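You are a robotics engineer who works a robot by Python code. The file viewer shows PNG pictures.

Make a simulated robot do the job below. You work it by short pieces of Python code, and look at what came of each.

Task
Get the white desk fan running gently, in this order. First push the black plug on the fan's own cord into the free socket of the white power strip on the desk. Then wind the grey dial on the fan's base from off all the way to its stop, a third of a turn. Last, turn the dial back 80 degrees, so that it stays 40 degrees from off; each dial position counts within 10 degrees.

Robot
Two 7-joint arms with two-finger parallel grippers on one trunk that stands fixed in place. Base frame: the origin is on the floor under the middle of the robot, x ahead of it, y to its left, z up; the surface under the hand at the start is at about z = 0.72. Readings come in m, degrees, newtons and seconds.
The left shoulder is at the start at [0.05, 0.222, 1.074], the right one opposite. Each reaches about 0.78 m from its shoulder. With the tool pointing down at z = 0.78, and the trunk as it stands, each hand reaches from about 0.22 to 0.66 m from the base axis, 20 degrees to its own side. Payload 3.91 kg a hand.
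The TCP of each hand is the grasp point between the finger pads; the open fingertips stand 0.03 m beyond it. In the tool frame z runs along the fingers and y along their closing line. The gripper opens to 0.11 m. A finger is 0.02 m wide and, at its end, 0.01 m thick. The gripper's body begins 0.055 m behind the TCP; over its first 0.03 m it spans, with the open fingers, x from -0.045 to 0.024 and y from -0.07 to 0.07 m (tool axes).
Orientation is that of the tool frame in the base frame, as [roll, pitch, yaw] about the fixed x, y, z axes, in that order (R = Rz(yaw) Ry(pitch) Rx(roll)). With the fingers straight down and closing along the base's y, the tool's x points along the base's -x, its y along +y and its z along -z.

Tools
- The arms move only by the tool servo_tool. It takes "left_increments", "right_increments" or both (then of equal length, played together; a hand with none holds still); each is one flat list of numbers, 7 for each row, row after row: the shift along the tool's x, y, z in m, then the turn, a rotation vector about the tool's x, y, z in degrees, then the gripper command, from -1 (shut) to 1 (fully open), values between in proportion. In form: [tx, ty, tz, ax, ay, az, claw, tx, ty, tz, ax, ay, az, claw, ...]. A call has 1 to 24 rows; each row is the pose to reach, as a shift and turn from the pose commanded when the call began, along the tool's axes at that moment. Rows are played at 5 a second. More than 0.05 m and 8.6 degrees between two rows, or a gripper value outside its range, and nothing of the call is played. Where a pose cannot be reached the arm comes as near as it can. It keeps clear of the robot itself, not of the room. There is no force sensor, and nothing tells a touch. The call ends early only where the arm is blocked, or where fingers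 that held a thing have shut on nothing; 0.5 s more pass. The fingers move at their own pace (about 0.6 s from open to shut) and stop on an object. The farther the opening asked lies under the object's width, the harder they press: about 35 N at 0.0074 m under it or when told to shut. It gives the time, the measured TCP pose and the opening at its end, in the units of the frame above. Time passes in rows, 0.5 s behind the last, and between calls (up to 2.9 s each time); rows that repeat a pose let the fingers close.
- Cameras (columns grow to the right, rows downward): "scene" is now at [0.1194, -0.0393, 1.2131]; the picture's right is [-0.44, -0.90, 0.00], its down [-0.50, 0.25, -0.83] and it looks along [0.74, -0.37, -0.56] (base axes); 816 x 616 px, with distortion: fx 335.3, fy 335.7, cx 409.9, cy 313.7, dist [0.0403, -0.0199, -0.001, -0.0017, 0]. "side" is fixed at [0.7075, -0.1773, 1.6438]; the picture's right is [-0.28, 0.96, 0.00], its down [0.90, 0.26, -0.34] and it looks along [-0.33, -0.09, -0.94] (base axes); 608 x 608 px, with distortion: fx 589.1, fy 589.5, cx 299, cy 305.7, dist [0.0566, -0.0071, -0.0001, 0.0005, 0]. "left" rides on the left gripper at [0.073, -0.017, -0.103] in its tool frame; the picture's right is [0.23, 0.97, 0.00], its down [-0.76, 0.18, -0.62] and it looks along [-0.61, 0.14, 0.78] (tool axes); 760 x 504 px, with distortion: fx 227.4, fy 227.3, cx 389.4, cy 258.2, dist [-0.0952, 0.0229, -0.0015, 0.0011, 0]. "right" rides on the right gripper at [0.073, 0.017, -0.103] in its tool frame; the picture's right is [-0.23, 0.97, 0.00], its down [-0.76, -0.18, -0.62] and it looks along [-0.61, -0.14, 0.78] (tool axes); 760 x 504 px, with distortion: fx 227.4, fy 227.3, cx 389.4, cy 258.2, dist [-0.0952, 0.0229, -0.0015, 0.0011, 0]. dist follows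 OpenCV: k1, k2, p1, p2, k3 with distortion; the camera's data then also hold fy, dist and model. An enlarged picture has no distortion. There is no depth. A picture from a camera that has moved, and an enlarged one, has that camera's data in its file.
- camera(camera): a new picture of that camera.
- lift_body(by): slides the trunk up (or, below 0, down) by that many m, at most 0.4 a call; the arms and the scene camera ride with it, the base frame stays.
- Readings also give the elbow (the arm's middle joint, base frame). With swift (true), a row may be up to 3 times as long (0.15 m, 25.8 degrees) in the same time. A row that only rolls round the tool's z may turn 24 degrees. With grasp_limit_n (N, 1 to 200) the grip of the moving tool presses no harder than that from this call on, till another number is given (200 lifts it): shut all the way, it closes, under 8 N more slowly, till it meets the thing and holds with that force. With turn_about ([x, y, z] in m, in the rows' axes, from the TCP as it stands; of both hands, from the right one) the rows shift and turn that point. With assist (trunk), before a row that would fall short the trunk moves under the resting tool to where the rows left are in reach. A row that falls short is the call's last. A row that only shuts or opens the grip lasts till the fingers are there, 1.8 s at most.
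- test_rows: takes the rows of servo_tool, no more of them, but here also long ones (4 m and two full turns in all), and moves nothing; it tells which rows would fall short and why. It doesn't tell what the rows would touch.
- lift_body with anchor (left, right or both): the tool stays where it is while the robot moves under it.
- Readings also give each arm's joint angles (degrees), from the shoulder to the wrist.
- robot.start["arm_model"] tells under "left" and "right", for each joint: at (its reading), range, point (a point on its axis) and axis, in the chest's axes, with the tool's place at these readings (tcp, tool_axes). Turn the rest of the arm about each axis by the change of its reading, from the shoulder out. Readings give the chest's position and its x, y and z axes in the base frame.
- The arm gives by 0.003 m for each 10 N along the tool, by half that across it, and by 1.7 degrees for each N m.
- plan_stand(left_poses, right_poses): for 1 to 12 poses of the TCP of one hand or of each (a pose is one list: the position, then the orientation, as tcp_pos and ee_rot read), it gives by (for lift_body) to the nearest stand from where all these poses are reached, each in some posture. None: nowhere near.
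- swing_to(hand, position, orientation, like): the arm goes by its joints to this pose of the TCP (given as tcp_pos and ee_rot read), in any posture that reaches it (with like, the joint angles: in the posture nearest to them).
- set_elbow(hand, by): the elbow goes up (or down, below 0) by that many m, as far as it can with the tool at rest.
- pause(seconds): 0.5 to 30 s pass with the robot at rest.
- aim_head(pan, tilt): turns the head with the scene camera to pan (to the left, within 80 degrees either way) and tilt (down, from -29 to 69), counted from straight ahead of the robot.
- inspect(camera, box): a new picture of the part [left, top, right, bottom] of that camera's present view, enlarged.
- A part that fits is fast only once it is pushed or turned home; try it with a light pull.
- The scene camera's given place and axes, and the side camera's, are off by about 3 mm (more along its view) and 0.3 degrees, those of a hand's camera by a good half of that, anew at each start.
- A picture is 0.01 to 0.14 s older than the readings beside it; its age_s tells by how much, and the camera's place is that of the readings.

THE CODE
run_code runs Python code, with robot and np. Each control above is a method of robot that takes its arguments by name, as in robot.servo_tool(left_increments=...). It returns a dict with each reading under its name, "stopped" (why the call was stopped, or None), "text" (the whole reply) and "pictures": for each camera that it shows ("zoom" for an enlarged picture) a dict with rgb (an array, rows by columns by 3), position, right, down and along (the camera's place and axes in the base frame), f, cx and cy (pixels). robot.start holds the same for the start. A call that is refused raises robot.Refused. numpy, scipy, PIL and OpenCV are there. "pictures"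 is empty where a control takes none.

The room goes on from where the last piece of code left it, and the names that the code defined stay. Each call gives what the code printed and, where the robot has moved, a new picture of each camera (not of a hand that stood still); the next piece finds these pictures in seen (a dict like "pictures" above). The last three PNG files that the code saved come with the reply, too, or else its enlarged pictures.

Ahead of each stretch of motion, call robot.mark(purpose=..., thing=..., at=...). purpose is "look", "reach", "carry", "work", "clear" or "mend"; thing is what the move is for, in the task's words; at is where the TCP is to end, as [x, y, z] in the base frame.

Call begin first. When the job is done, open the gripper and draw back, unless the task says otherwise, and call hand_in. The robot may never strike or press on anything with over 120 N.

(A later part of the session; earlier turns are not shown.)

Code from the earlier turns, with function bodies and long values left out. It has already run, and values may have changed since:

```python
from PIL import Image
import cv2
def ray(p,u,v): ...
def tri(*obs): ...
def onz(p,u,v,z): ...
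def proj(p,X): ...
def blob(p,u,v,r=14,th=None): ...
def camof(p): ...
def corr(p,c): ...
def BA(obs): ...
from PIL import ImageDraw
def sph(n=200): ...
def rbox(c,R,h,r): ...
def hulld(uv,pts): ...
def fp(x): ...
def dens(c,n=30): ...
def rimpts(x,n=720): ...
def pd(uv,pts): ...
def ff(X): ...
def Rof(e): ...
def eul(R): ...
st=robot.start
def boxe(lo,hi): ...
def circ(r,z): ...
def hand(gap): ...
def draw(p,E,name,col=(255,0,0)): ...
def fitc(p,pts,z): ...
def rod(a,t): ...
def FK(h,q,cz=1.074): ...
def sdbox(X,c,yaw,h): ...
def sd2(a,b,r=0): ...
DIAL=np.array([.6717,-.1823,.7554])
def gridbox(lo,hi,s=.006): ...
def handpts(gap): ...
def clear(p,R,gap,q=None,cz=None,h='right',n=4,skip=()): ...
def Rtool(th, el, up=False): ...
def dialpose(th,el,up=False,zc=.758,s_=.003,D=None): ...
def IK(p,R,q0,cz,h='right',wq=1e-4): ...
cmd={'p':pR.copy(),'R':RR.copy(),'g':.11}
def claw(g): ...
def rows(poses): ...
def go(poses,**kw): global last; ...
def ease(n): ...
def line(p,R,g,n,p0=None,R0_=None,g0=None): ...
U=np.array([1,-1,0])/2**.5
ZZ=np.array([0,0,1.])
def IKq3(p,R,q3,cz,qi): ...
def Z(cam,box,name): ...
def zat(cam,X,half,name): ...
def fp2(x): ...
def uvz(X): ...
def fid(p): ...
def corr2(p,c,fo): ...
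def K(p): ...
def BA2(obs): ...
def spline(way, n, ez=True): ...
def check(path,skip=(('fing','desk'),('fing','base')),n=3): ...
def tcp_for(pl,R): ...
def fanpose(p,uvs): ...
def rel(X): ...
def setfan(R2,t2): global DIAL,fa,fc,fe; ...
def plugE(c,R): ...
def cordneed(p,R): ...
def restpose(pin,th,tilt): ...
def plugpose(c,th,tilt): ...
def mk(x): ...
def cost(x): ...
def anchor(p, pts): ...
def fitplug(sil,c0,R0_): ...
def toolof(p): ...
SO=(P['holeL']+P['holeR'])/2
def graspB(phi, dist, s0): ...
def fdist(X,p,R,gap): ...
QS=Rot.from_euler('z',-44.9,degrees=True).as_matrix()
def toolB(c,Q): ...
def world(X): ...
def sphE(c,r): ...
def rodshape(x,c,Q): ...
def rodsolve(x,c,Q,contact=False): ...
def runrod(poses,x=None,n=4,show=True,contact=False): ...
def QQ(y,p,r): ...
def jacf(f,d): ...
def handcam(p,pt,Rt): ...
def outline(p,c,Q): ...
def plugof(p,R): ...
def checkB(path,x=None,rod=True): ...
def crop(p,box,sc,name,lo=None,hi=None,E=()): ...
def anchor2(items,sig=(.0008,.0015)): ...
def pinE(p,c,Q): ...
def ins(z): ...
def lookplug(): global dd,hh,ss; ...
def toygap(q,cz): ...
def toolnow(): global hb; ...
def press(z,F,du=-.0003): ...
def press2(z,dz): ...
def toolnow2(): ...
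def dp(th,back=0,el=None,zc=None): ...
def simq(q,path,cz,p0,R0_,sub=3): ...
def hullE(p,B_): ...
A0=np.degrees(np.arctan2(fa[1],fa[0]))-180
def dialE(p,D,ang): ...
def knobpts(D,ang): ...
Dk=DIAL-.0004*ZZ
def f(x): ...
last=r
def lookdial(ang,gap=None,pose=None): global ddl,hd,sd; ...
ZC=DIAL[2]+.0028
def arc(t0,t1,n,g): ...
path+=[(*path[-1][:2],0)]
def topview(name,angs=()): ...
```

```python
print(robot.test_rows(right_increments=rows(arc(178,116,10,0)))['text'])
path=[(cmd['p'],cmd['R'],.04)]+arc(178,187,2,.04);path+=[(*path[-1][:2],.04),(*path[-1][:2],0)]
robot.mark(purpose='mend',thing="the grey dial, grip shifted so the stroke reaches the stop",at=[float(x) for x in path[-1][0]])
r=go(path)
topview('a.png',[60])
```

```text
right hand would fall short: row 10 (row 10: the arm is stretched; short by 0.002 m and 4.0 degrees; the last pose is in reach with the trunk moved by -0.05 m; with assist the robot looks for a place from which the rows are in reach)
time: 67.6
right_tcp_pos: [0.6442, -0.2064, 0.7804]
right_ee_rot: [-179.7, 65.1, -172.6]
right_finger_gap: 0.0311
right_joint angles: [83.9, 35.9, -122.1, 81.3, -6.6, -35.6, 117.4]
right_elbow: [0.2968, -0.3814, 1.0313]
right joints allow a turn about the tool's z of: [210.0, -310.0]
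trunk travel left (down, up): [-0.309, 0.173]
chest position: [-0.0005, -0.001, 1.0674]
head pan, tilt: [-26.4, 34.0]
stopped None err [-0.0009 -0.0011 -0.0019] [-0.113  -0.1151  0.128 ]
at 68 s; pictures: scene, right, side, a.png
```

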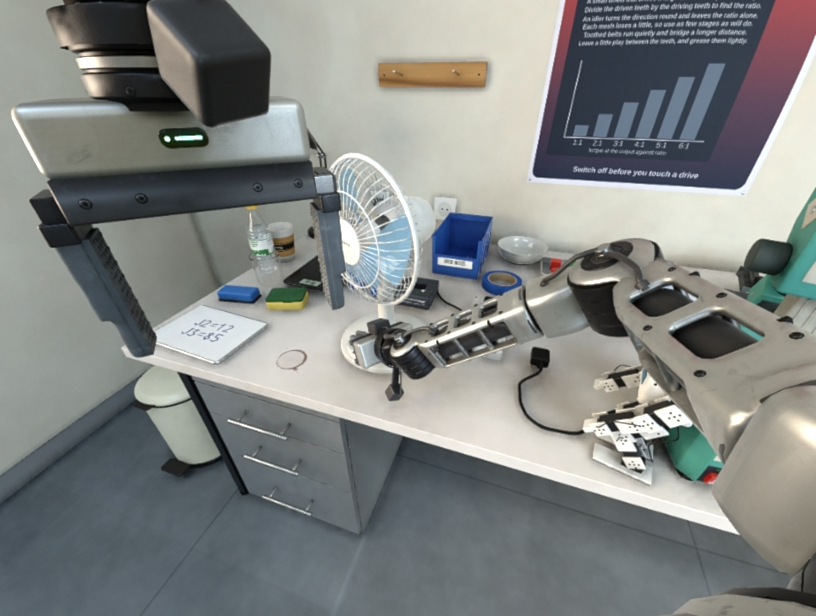

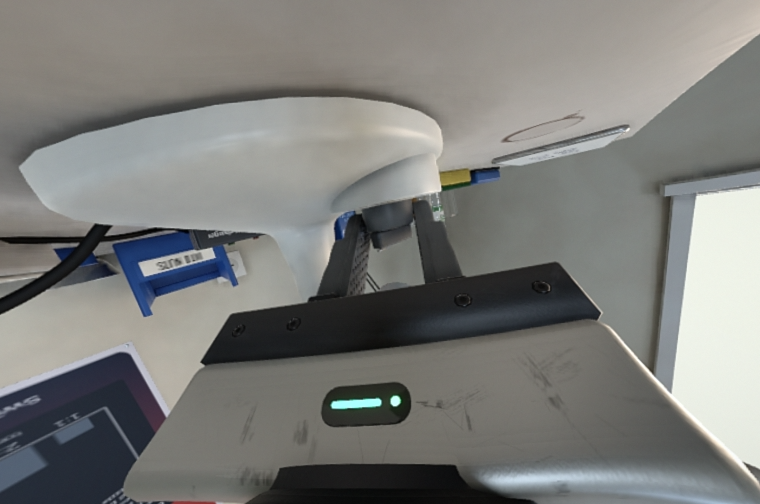

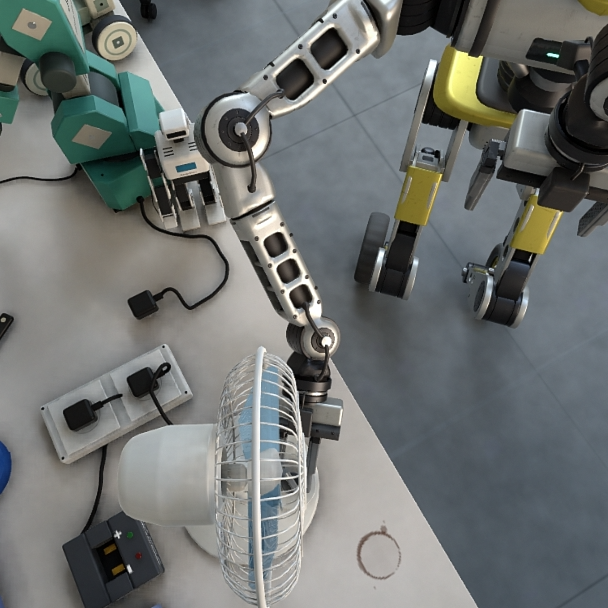

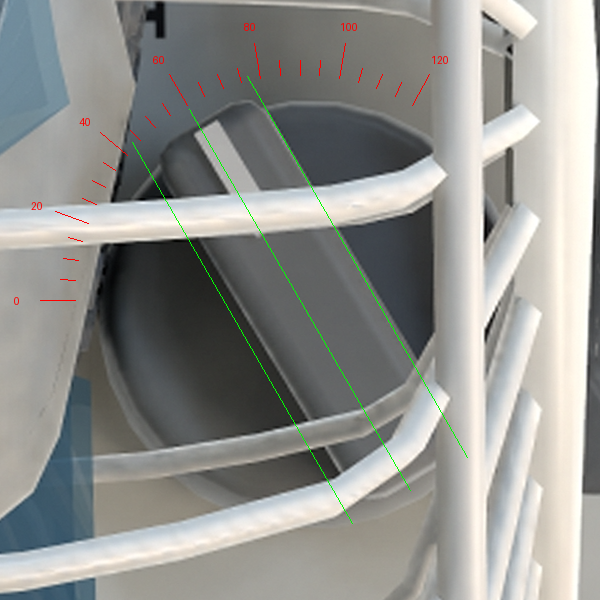

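```python
path=arc(187,124.5,11,0)
robot.mark(purpose='work',thing="the grey dial, wound to its stop",at=[float(x) for x in path[-1][0]])
r=go(path)
topview('a.png',[120])
back=arc(124.5,204.5,13,0)
print([(q.round(0),toygap(q,1.0675)) for q in simq(np.array(last['right_joint angles']),back,1.0675,cmd['p'],cmd['R'])[-2:]]);print(robot.test_rows(right_increments=rows(back))['text'])
```

```text
time: 70.4
right_tcp_pos: [0.6521, -0.1883, 0.7813]
right_ee_rot: [-180.0, 65.1, 124.5]
right_finger_gap: 0.0312
right_joint angles: [73.3, -2.9, -108.8, 32.5, 29.9, -82.5, 112.5]
right_elbow: [0.3337, -0.1869, 0.9743]
right joints allow a turn about the tool's z of: [60.0, -290.0]
trunk travel left (down, up): [-0.309, 0.173]
chest position: [0.0003, -0.0007, 1.0655]
head pan, tilt: [-26.4, 34.0]
stopped None err [-0.0015 -0.0019 -0.001 ] [-0.0824 -0.0566 -0.    ]
[(array([  80.,   41., -115.,   77.,  -23.,  -17.,  120.]), (np.float64(0.039), np.float64(0.051))), (array([  77.,   42., -110.,   75.,  -29.,  -11.,  121.]), (np.float64(0.024), np.float64(0.038)))]
every row is in reach
at 71 s; pictures: scene, right, side, a.png
```

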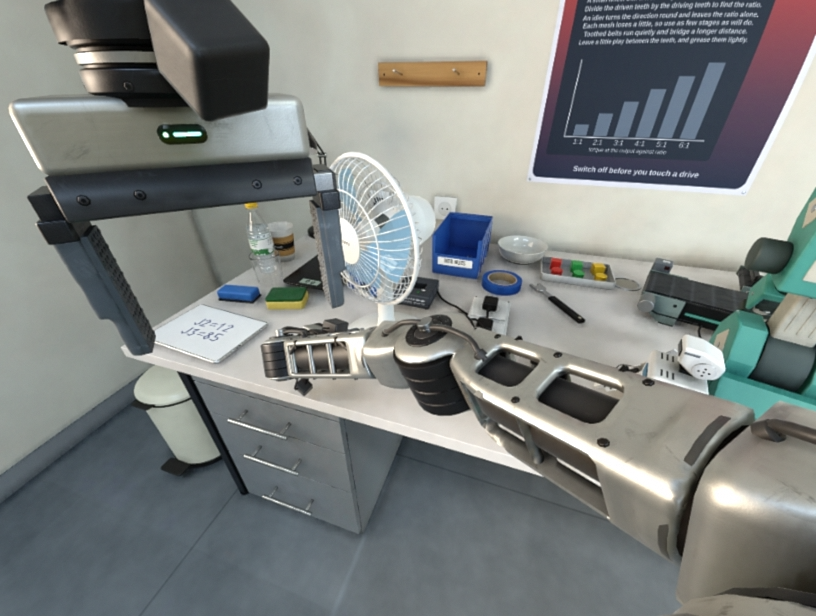

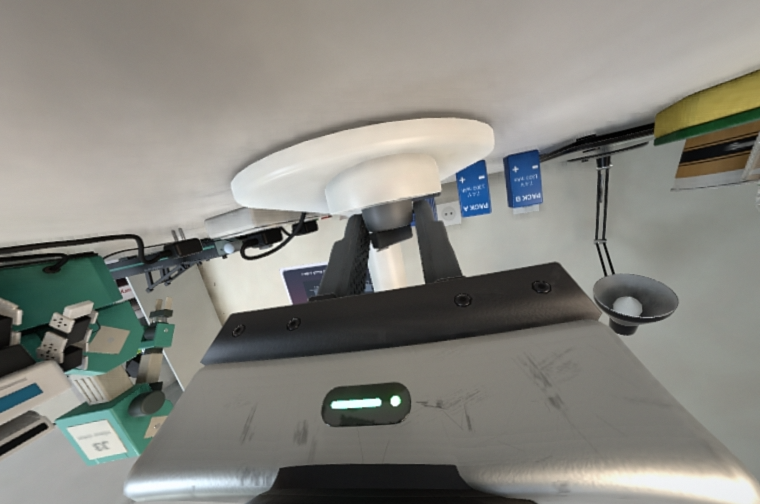

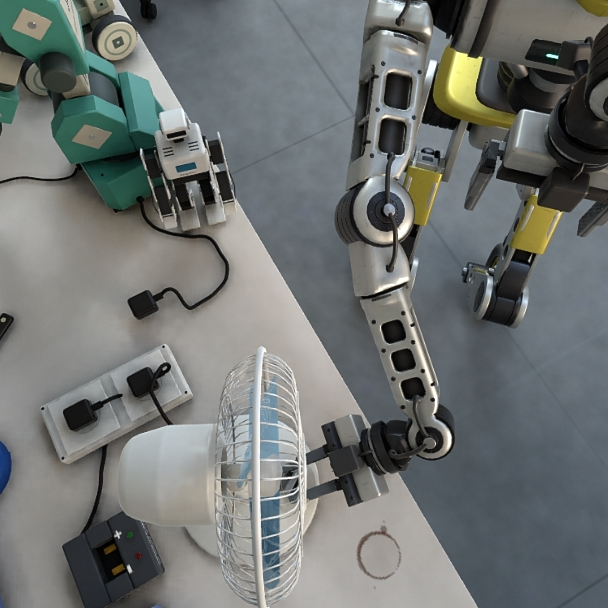

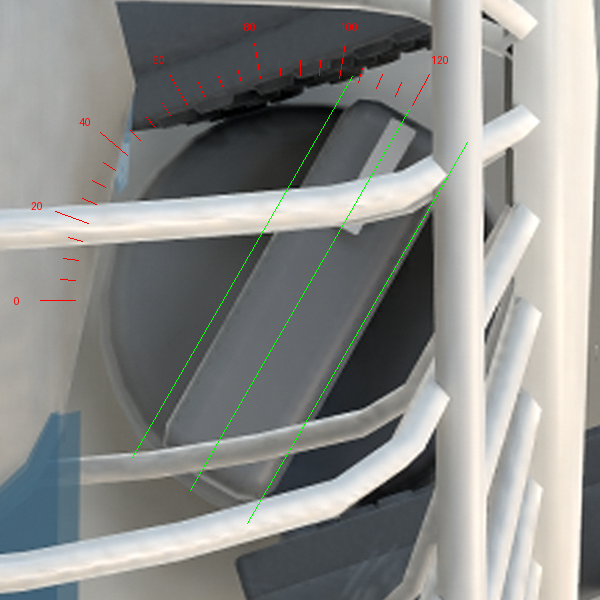

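```python
back=arc(124.5,205,13,0)
robot.mark(purpose='work',thing="the grey dial, turned back 80 degrees",at=[float(x) for x in back[-1][0]])
r=go(back)
topview('a.png',[40])
out=[(cmd['p'],cmd['R'],.041)]
sv=dict(cmd);cmd['g']=.041
out+=spline([(*dp(203,.03,zc=ZC),.041),(dp(192,.085,zc=ZC)[0],Rtool(192,25),.06),(np.array([.515,-.165,.845]),Rtool(178,27),.11)],9);cmd.update(sv)
for (p,R,g),q in zip(out,simq(np.array(last['right_joint angles']),out,1.0675,cmd['p'],cmd['R'])): print(p.round(3),q.round(0),toygap(q,1.0675),clear(p,R,g,q,1.0675,n=3,skip=(('fing','ped'),('fing','base'))))
print(robot.test_rows(right_increments=rows(out))['text'])
```

```text
time: 74.3
right_tcp_pos: [0.6458, -0.2112, 0.7809]
right_ee_rot: [179.6, 64.8, -155.4]
right_finger_gap: 0.0312
right_joint angles: [76.1, 42.6, -108.9, 74.6, -30.5, -9.6, 122.0]
right_elbow: [0.2706, -0.4112, 1.006]
right joints allow a turn about the tool's z of: [240.0, -340.0]
trunk travel left (down, up): [-0.309, 0.173]
chest position: [0.0003, -0.0009, 1.0679]
head pan, tilt: [-26.4, 34.0]
stopped None err [-0.0011  0.0001 -0.0014] [ 0.0701  0.2527 -0.0378]
[ 0.647 -0.211  0.782] [  77.   42. -109.   75.  -30.  -10.  122.] (np.float64(0.023), np.float64(0.037)) [(0.0079, 'fing', 'neck'), (0.012, 'box', 'cage'), (0.013, 'box', 'cageS')]
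[ 0.637 -0.216  0.787] [  79.   45. -112.   79.  -28.  -12.  121.] (np.float64(0.027), np.float64(0.035)) [(0.0089, 'fing', 'neck'), (0.0121, 'box', 'cage'), (0.0131, 'box', 'cageS')]
[ 0.623 -0.221  0.794] [  82.   47. -116.   84.  -25.  -16.  120.] (np.float64(0.033), np.float64(0.038)) [(0.0133, 'box', 'cage'), (0.0143, 'box', 'cageS'), (0.0148, 'fing', 'neck')]
[ 0.605 -0.222  0.803] [  86.   49. -121.   91.  -20.  -23.  118.] (np.float64(0.041), np.float64(0.046)) [(0.0174, 'box', 'cage'), (0.0184, 'box', 'cageS'), (0.026, 'fing', 'neck')]
[ 0.584 -0.223  0.812] [  90.   50. -124.   99.  -13.  -32.  115.] (np.float64(0.047), np.float64(0.052)) [(0.0253, 'box', 'cage'), (0.0258, 'box', 'cageS'), (0.0416, 'elbow', 'toy')]
[ 0.565 -0.222  0.821] [  92.   51. -126.  106.   -9.  -41.  113.] (np.float64(0.052), np.float64(0.055)) [(0.0341, 'box', 'cageS'), (0.0353, 'box', 'cage'), (0.0444, 'elbow', 'toy')]
[ 0.548 -0.213  0.829] [  93.   50. -126.  111.   -4.  -50.  112.] (np.float64(0.058), np.float64(0.062)) [(0.0418, 'box', 'cageS'), (0.0461, 'box', 'cage'), (0.0509, 'fing', 'cage')]
[ 0.534 -0.197  0.836] [  93.   48. -125.  115.    1.  -59.  111.] (np.float64(0.067), np.float64(0.073)) [(0.0508, 'box', 'cageS'), (0.0523, 'fing', 'cage'), (0.0531, 'fing', 'cageS')]
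[ 0.523 -0.179  0.841] [  93.   44. -124.  118.    5.  -66.  112.] (np.float64(0.079), np.float64(0.084)) [(0.0546, 'fing', 'cageS'), (0.0557, 'fing', 'cage'), (0.0642, 'box', 'cageS')]
[ 0.515 -0.165  0.845] [  93.   41. -122.  119.    8.  -72.  112.] (np.float64(0.087), np.float64(0.094)) [(0.0561, 'fing', 'cageS'), (0.0594, 'fing', 'cage'), (0.0767, 'box', 'cageS')]
every row is in reach
at 75 s; pictures: scene, right, side, a.png
```

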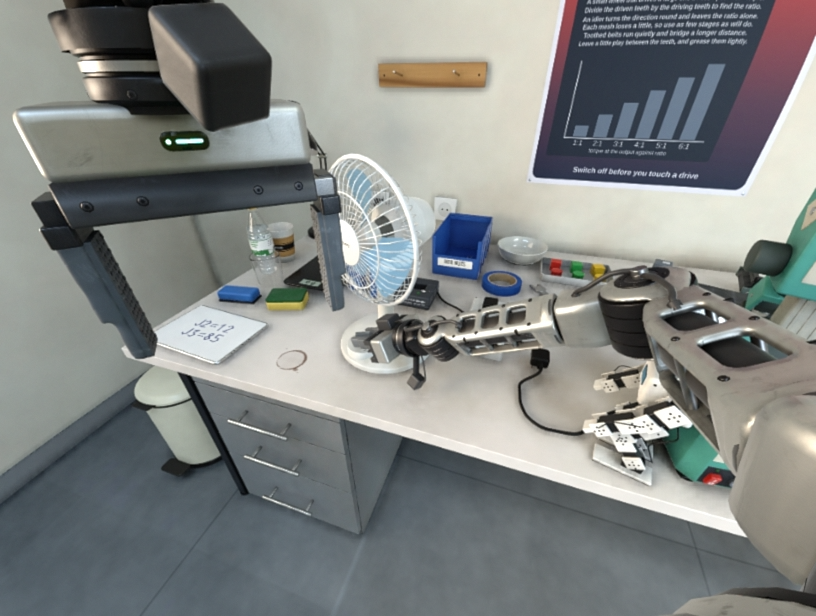

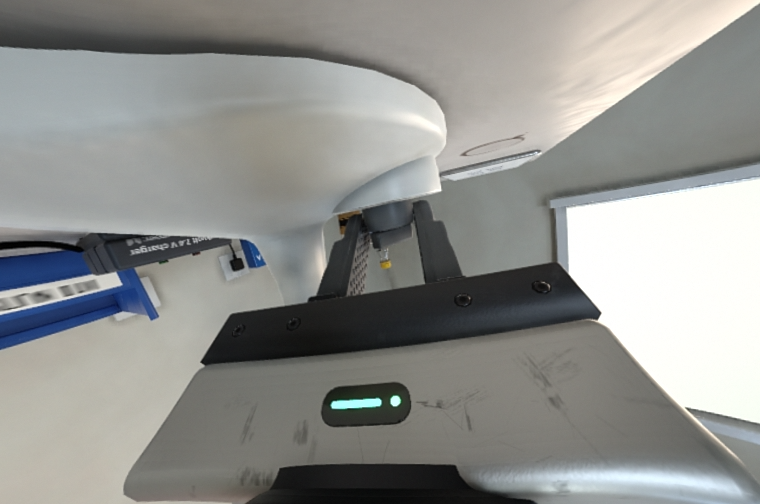

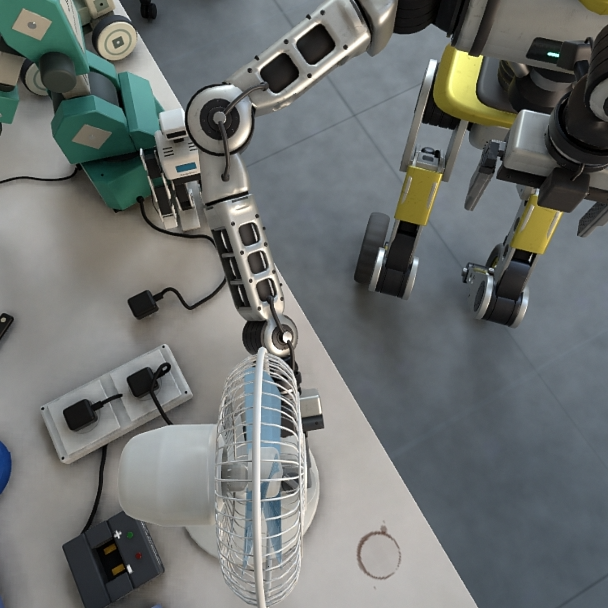

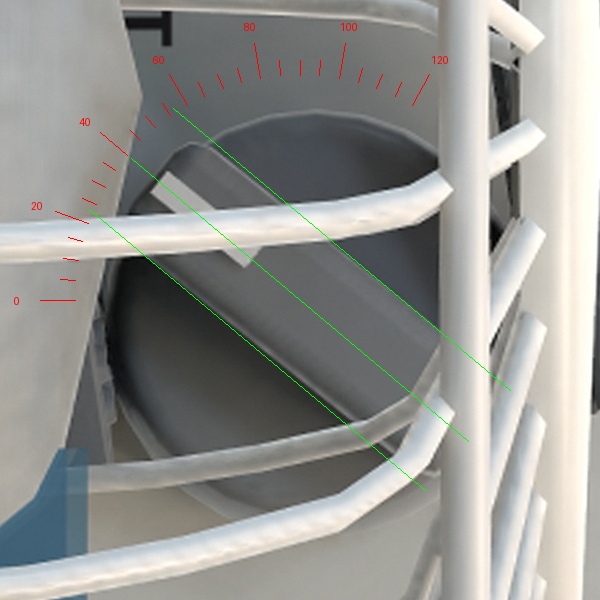

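```python
robot.mark(purpose='clear',thing="the grey dial",at=[float(x) for x in out[-1][0]])
r=go(out[:1])
topview('a.png',[40])
```

```text
time: 75.8
right_tcp_pos: [0.6472, -0.2122, 0.7828]
right_ee_rot: [179.7, 64.8, -155.3]
right_finger_gap: 0.0413
right_joint angles: [76.3, 42.8, -109.1, 74.8, -30.3, -9.7, 121.9]
right_elbow: [0.2708, -0.4098, 1.0072]
right joints allow a turn about the tool's z of: [240.0, -340.0]
trunk travel left (down, up): [-0.309, 0.173]
chest position: [-0.0, -0.001, 1.068]
head pan, tilt: [-26.4, 34.0]
stopped None err [ 0.0003 -0.0009  0.0005] [ 0.0314  0.235  -0.0283]
at 76 s; pictures: scene, right, side, a.png
```

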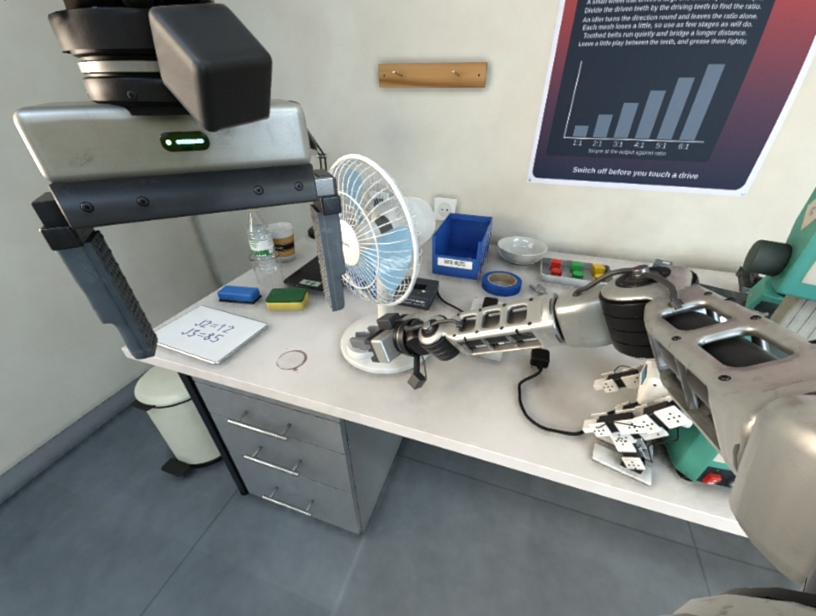

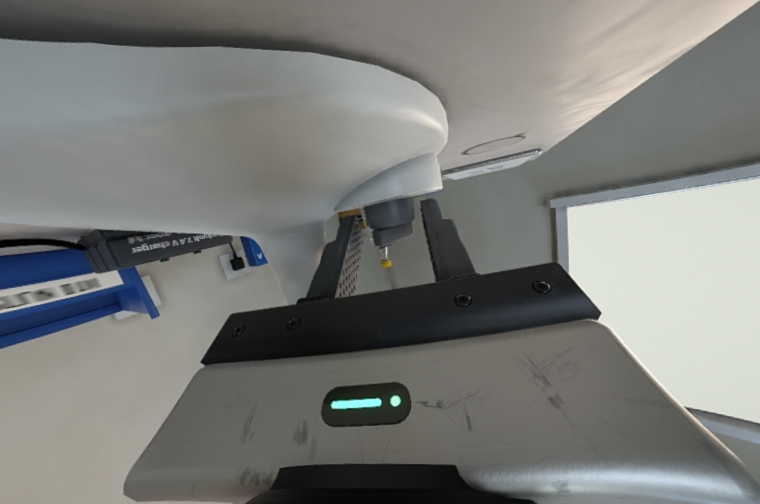

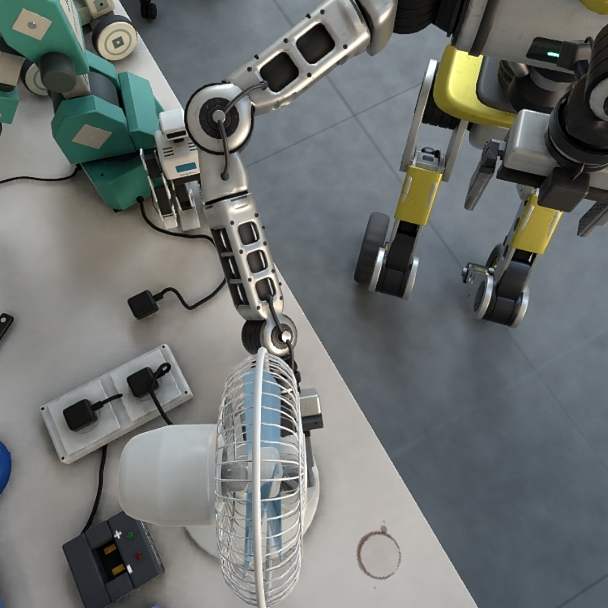

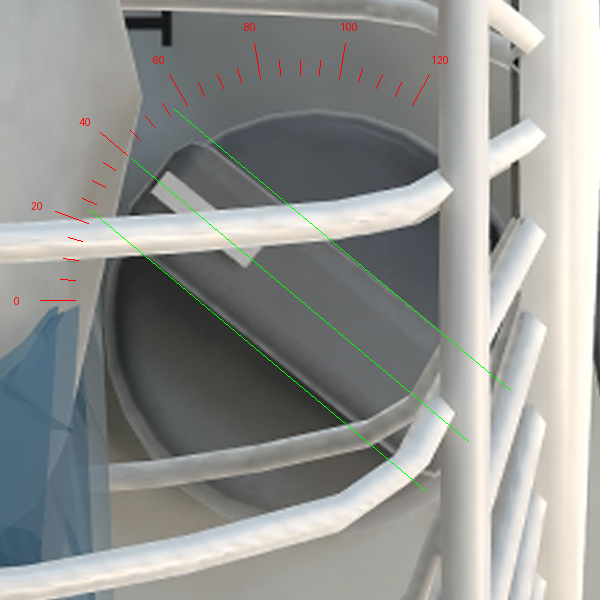

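```python
r=go(out[1:])
topview('a.png',[40])
hk=zat('right',SO+.03*U+.012*ZZ,45,'b.png')
now=robot.camera(camera='side')['pictures']['side']['rgb']
Image.fromarray(np.hstack([now,np.clip(np.abs(now.astype(int)-st['pictures']['side']['rgb'].astype(int))*3,0,255).astype(np.uint8)])).save('c.png')
dz_=zat('side',SO+.012*ZZ+.04*U,70,'x.png');draw(K(dz_),outline(K(dz_),SO+.0118*ZZ,QS),'x.png')
im=Image.new('RGB',(1368,608));im.paste(Image.open('x.png'),(0,0));im.paste(Image.open('b.png'),(608,0));im.save('b.png')
import os;os.remove('x.png');Image.open('a.png').copy().save('a.png');Image.open('c.png').copy().save('c.png')
```

```text
time: 80.2
right_tcp_pos: [0.5136, -0.1655, 0.8448]
right_ee_rot: [-179.9, 63.0, 178.2]
right_finger_gap: 0.1101
right_joint angles: [91.8, 41.9, -121.0, 119.6, 7.4, -72.5, 111.1]
right_elbow: [0.2808, -0.4084, 1.0643]
right joints allow a turn about the tool's z of: [160.0, -300.0]
trunk travel left (down, up): [-0.309, 0.173]
chest position: [0.0001, -0.0005, 1.0665]
head pan, tilt: [-26.4, 34.0]
stopped None err [-0.0014 -0.0005 -0.0002] [-0.0454  0.0015  0.1109]
at 80 s; pictures: scene, right, side, b.png, a.png, c.png
```

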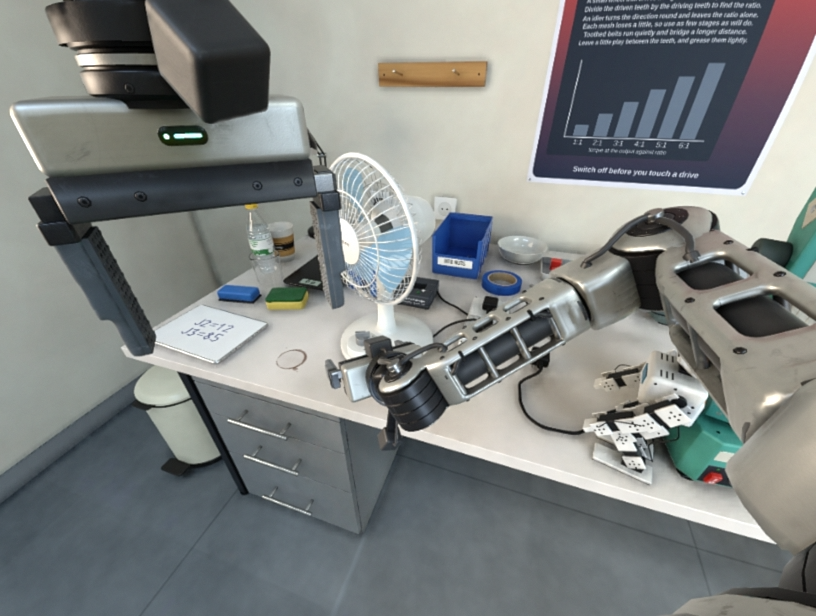

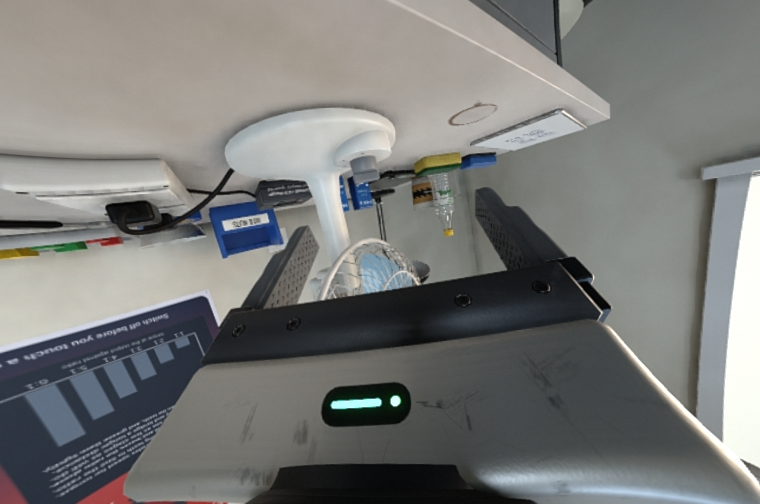

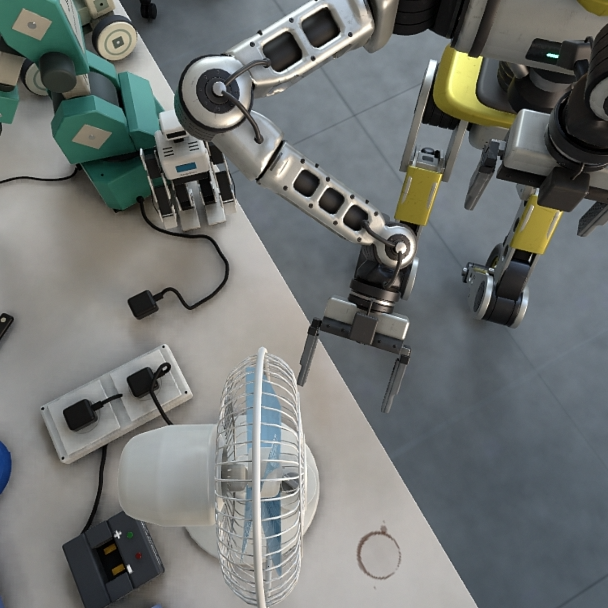

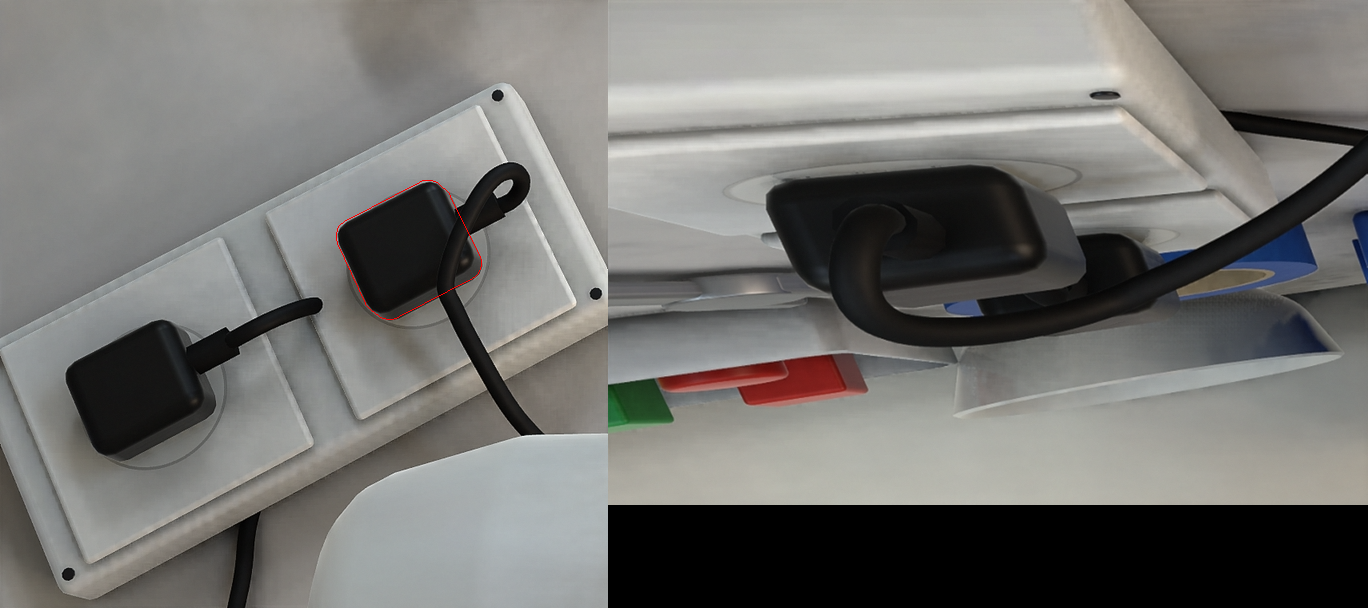

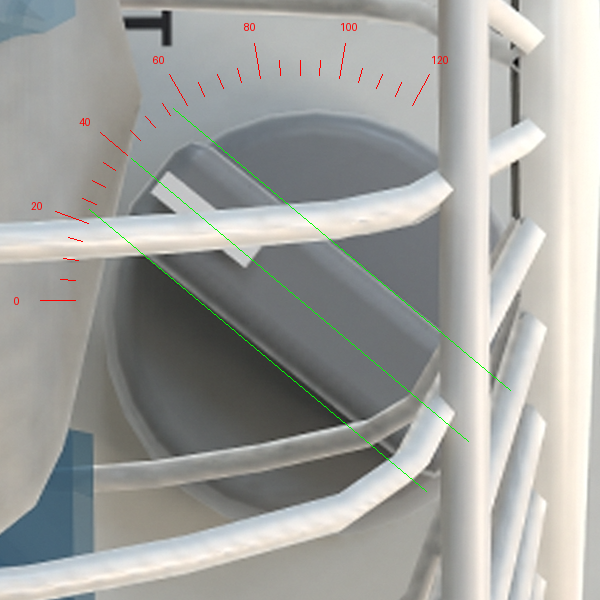

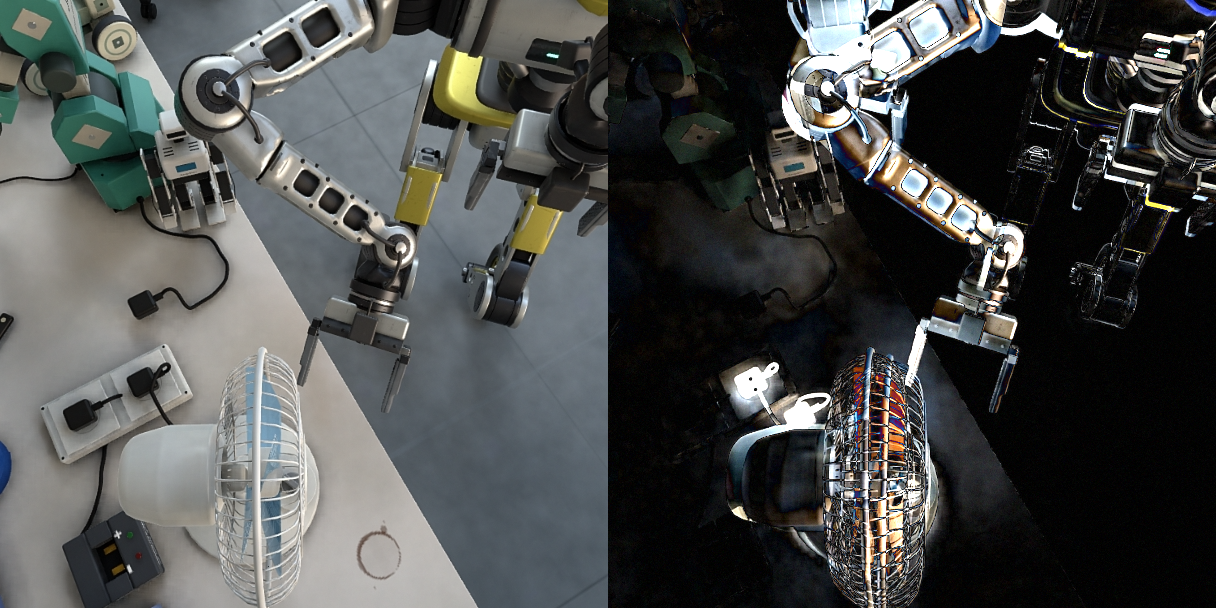

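```python
path=line(np.array([.475,-.10,.84]),Rtool(172,27),.11,5)
qs=simq(np.array(last['right_joint angles']),path,1.0665,cmd['p'],cmd['R'])
for (p,R,g),q in zip(path,qs): print(q.round(0),toygap(q,1.0665),clear(p,R,g,q,1.0665,n=3))
t=robot.test_rows(right_increments=rows(path))['text'];print(t)
if 'every row' in t and min(min(toygap(q,1.0665)) for q in qs)>.04:
    robot.mark(purpose='clear',thing="the white desk fan",at=[float(x) for x in path[-1][0]])
    r=go(path)
topview('a.png',[40])
```

```text
[  91.   40. -120.  120.    8.  -75.  112.] (np.float64(0.084), np.float64(0.094)) [(0.0605, 'fing', 'cageS'), (0.0656, 'fing', 'cage'), (0.0781, 'elbow', 'toy')]
[  90.   36. -119.  120.    9.  -80.  113.] (np.float64(0.089), np.float64(0.104)) [(0.069, 'fing', 'cageS'), (0.0764, 'fing', 'cage'), (0.0844, 'elbow', 'toy')]
[  89.   33. -118.  120.   11.  -85.  115.] (np.float64(0.093), np.float64(0.117)) [(0.081, 'fing', 'cageS'), (0.0902, 'fing', 'cage'), (0.0935, 'elbow', 'toy')]
[  87.   29. -117.  120.   12.  -90.  116.] (np.float64(0.099), np.float64(0.125)) [(0.0938, 'fing', 'cageS'), (0.0967, 'fing', 'desk'), (0.1037, 'elbow', 'toy')]
[  86.   27. -116.  120.   13.  -93.  117.] (np.float64(0.104), np.float64(0.131)) [(0.096, 'fing', 'desk'), (0.1034, 'fing', 'cageS'), (0.1112, 'elbow', 'toy')]
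every row is in reach
time: 81.7
right_tcp_pos: [0.4734, -0.0994, 0.8382]
right_ee_rot: [179.9, 63.1, 172.0]
right_finger_gap: 0.1101
right_joint angles: [86.0, 27.0, -116.4, 120.1, 12.4, -92.8, 116.6]
right_elbow: [0.3229, -0.3394, 1.0393]
right joints allow a turn about the tool's z of: [130.0, -320.0]
trunk travel left (down, up): [-0.309, 0.173]
chest position: [-0.0004, -0.0005, 1.0683]
head pan, tilt: [-26.4, 34.0]
stopped None err [-0.0016  0.0006 -0.0018] [ 0.031  -0.1053  0.0891]
at 82 s; pictures: scene, right, side, a.png
```

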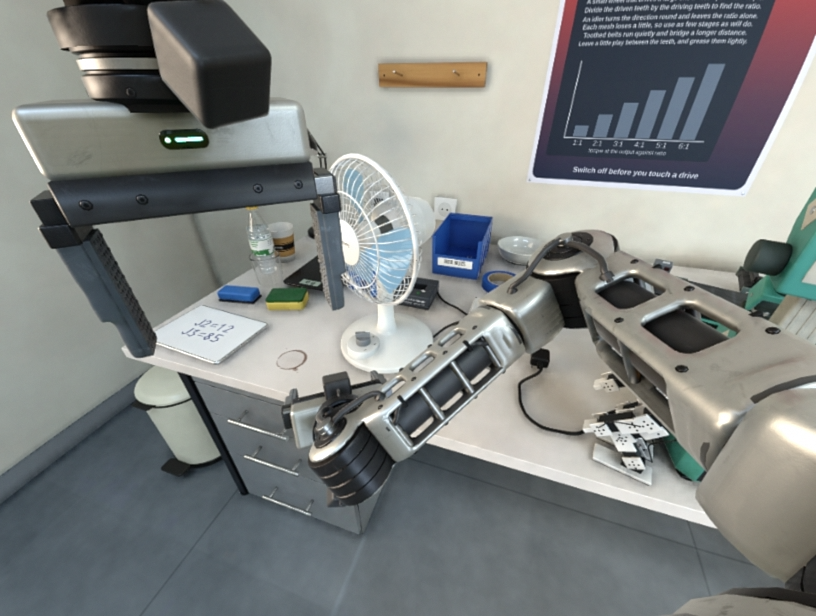

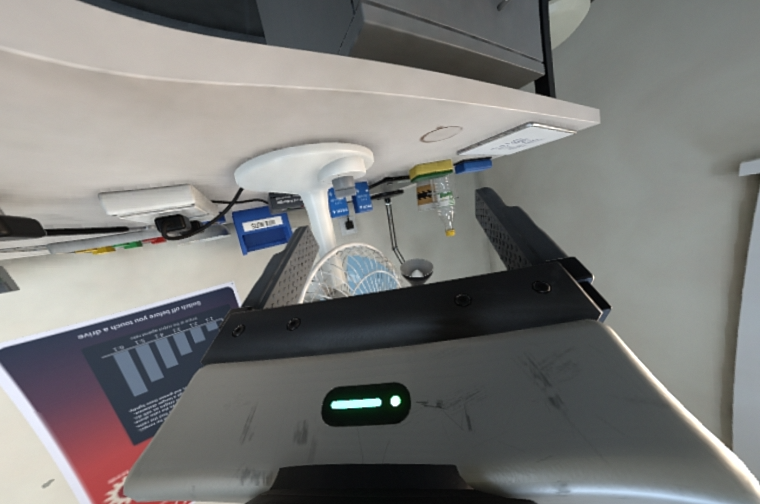

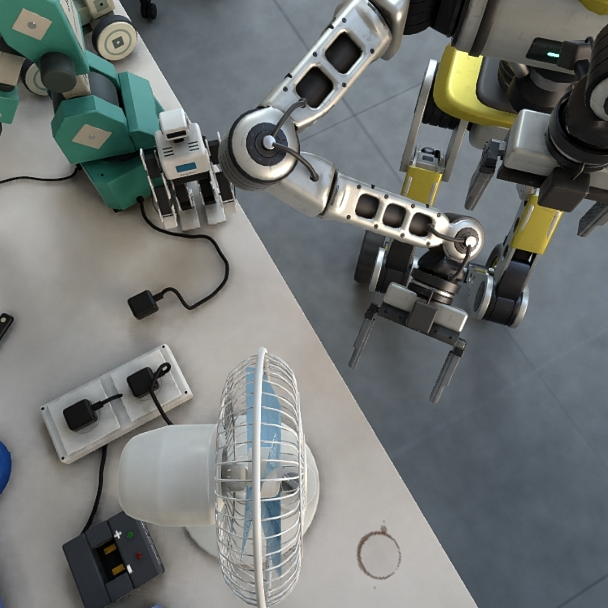

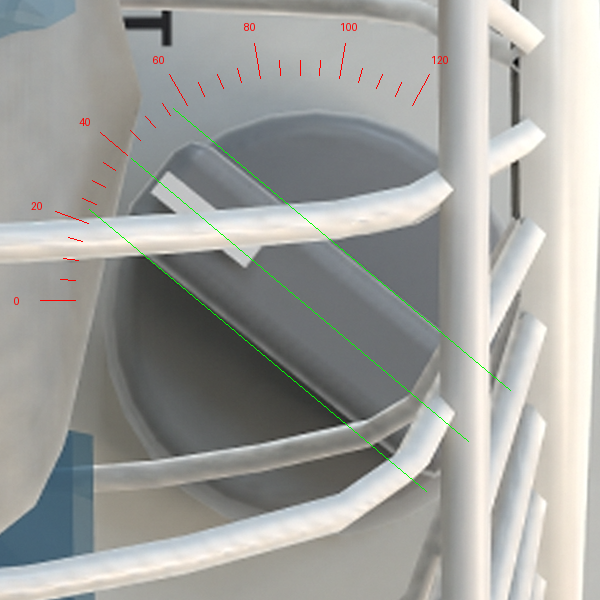

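Request:
hand_in()

```text
Handed in.
```

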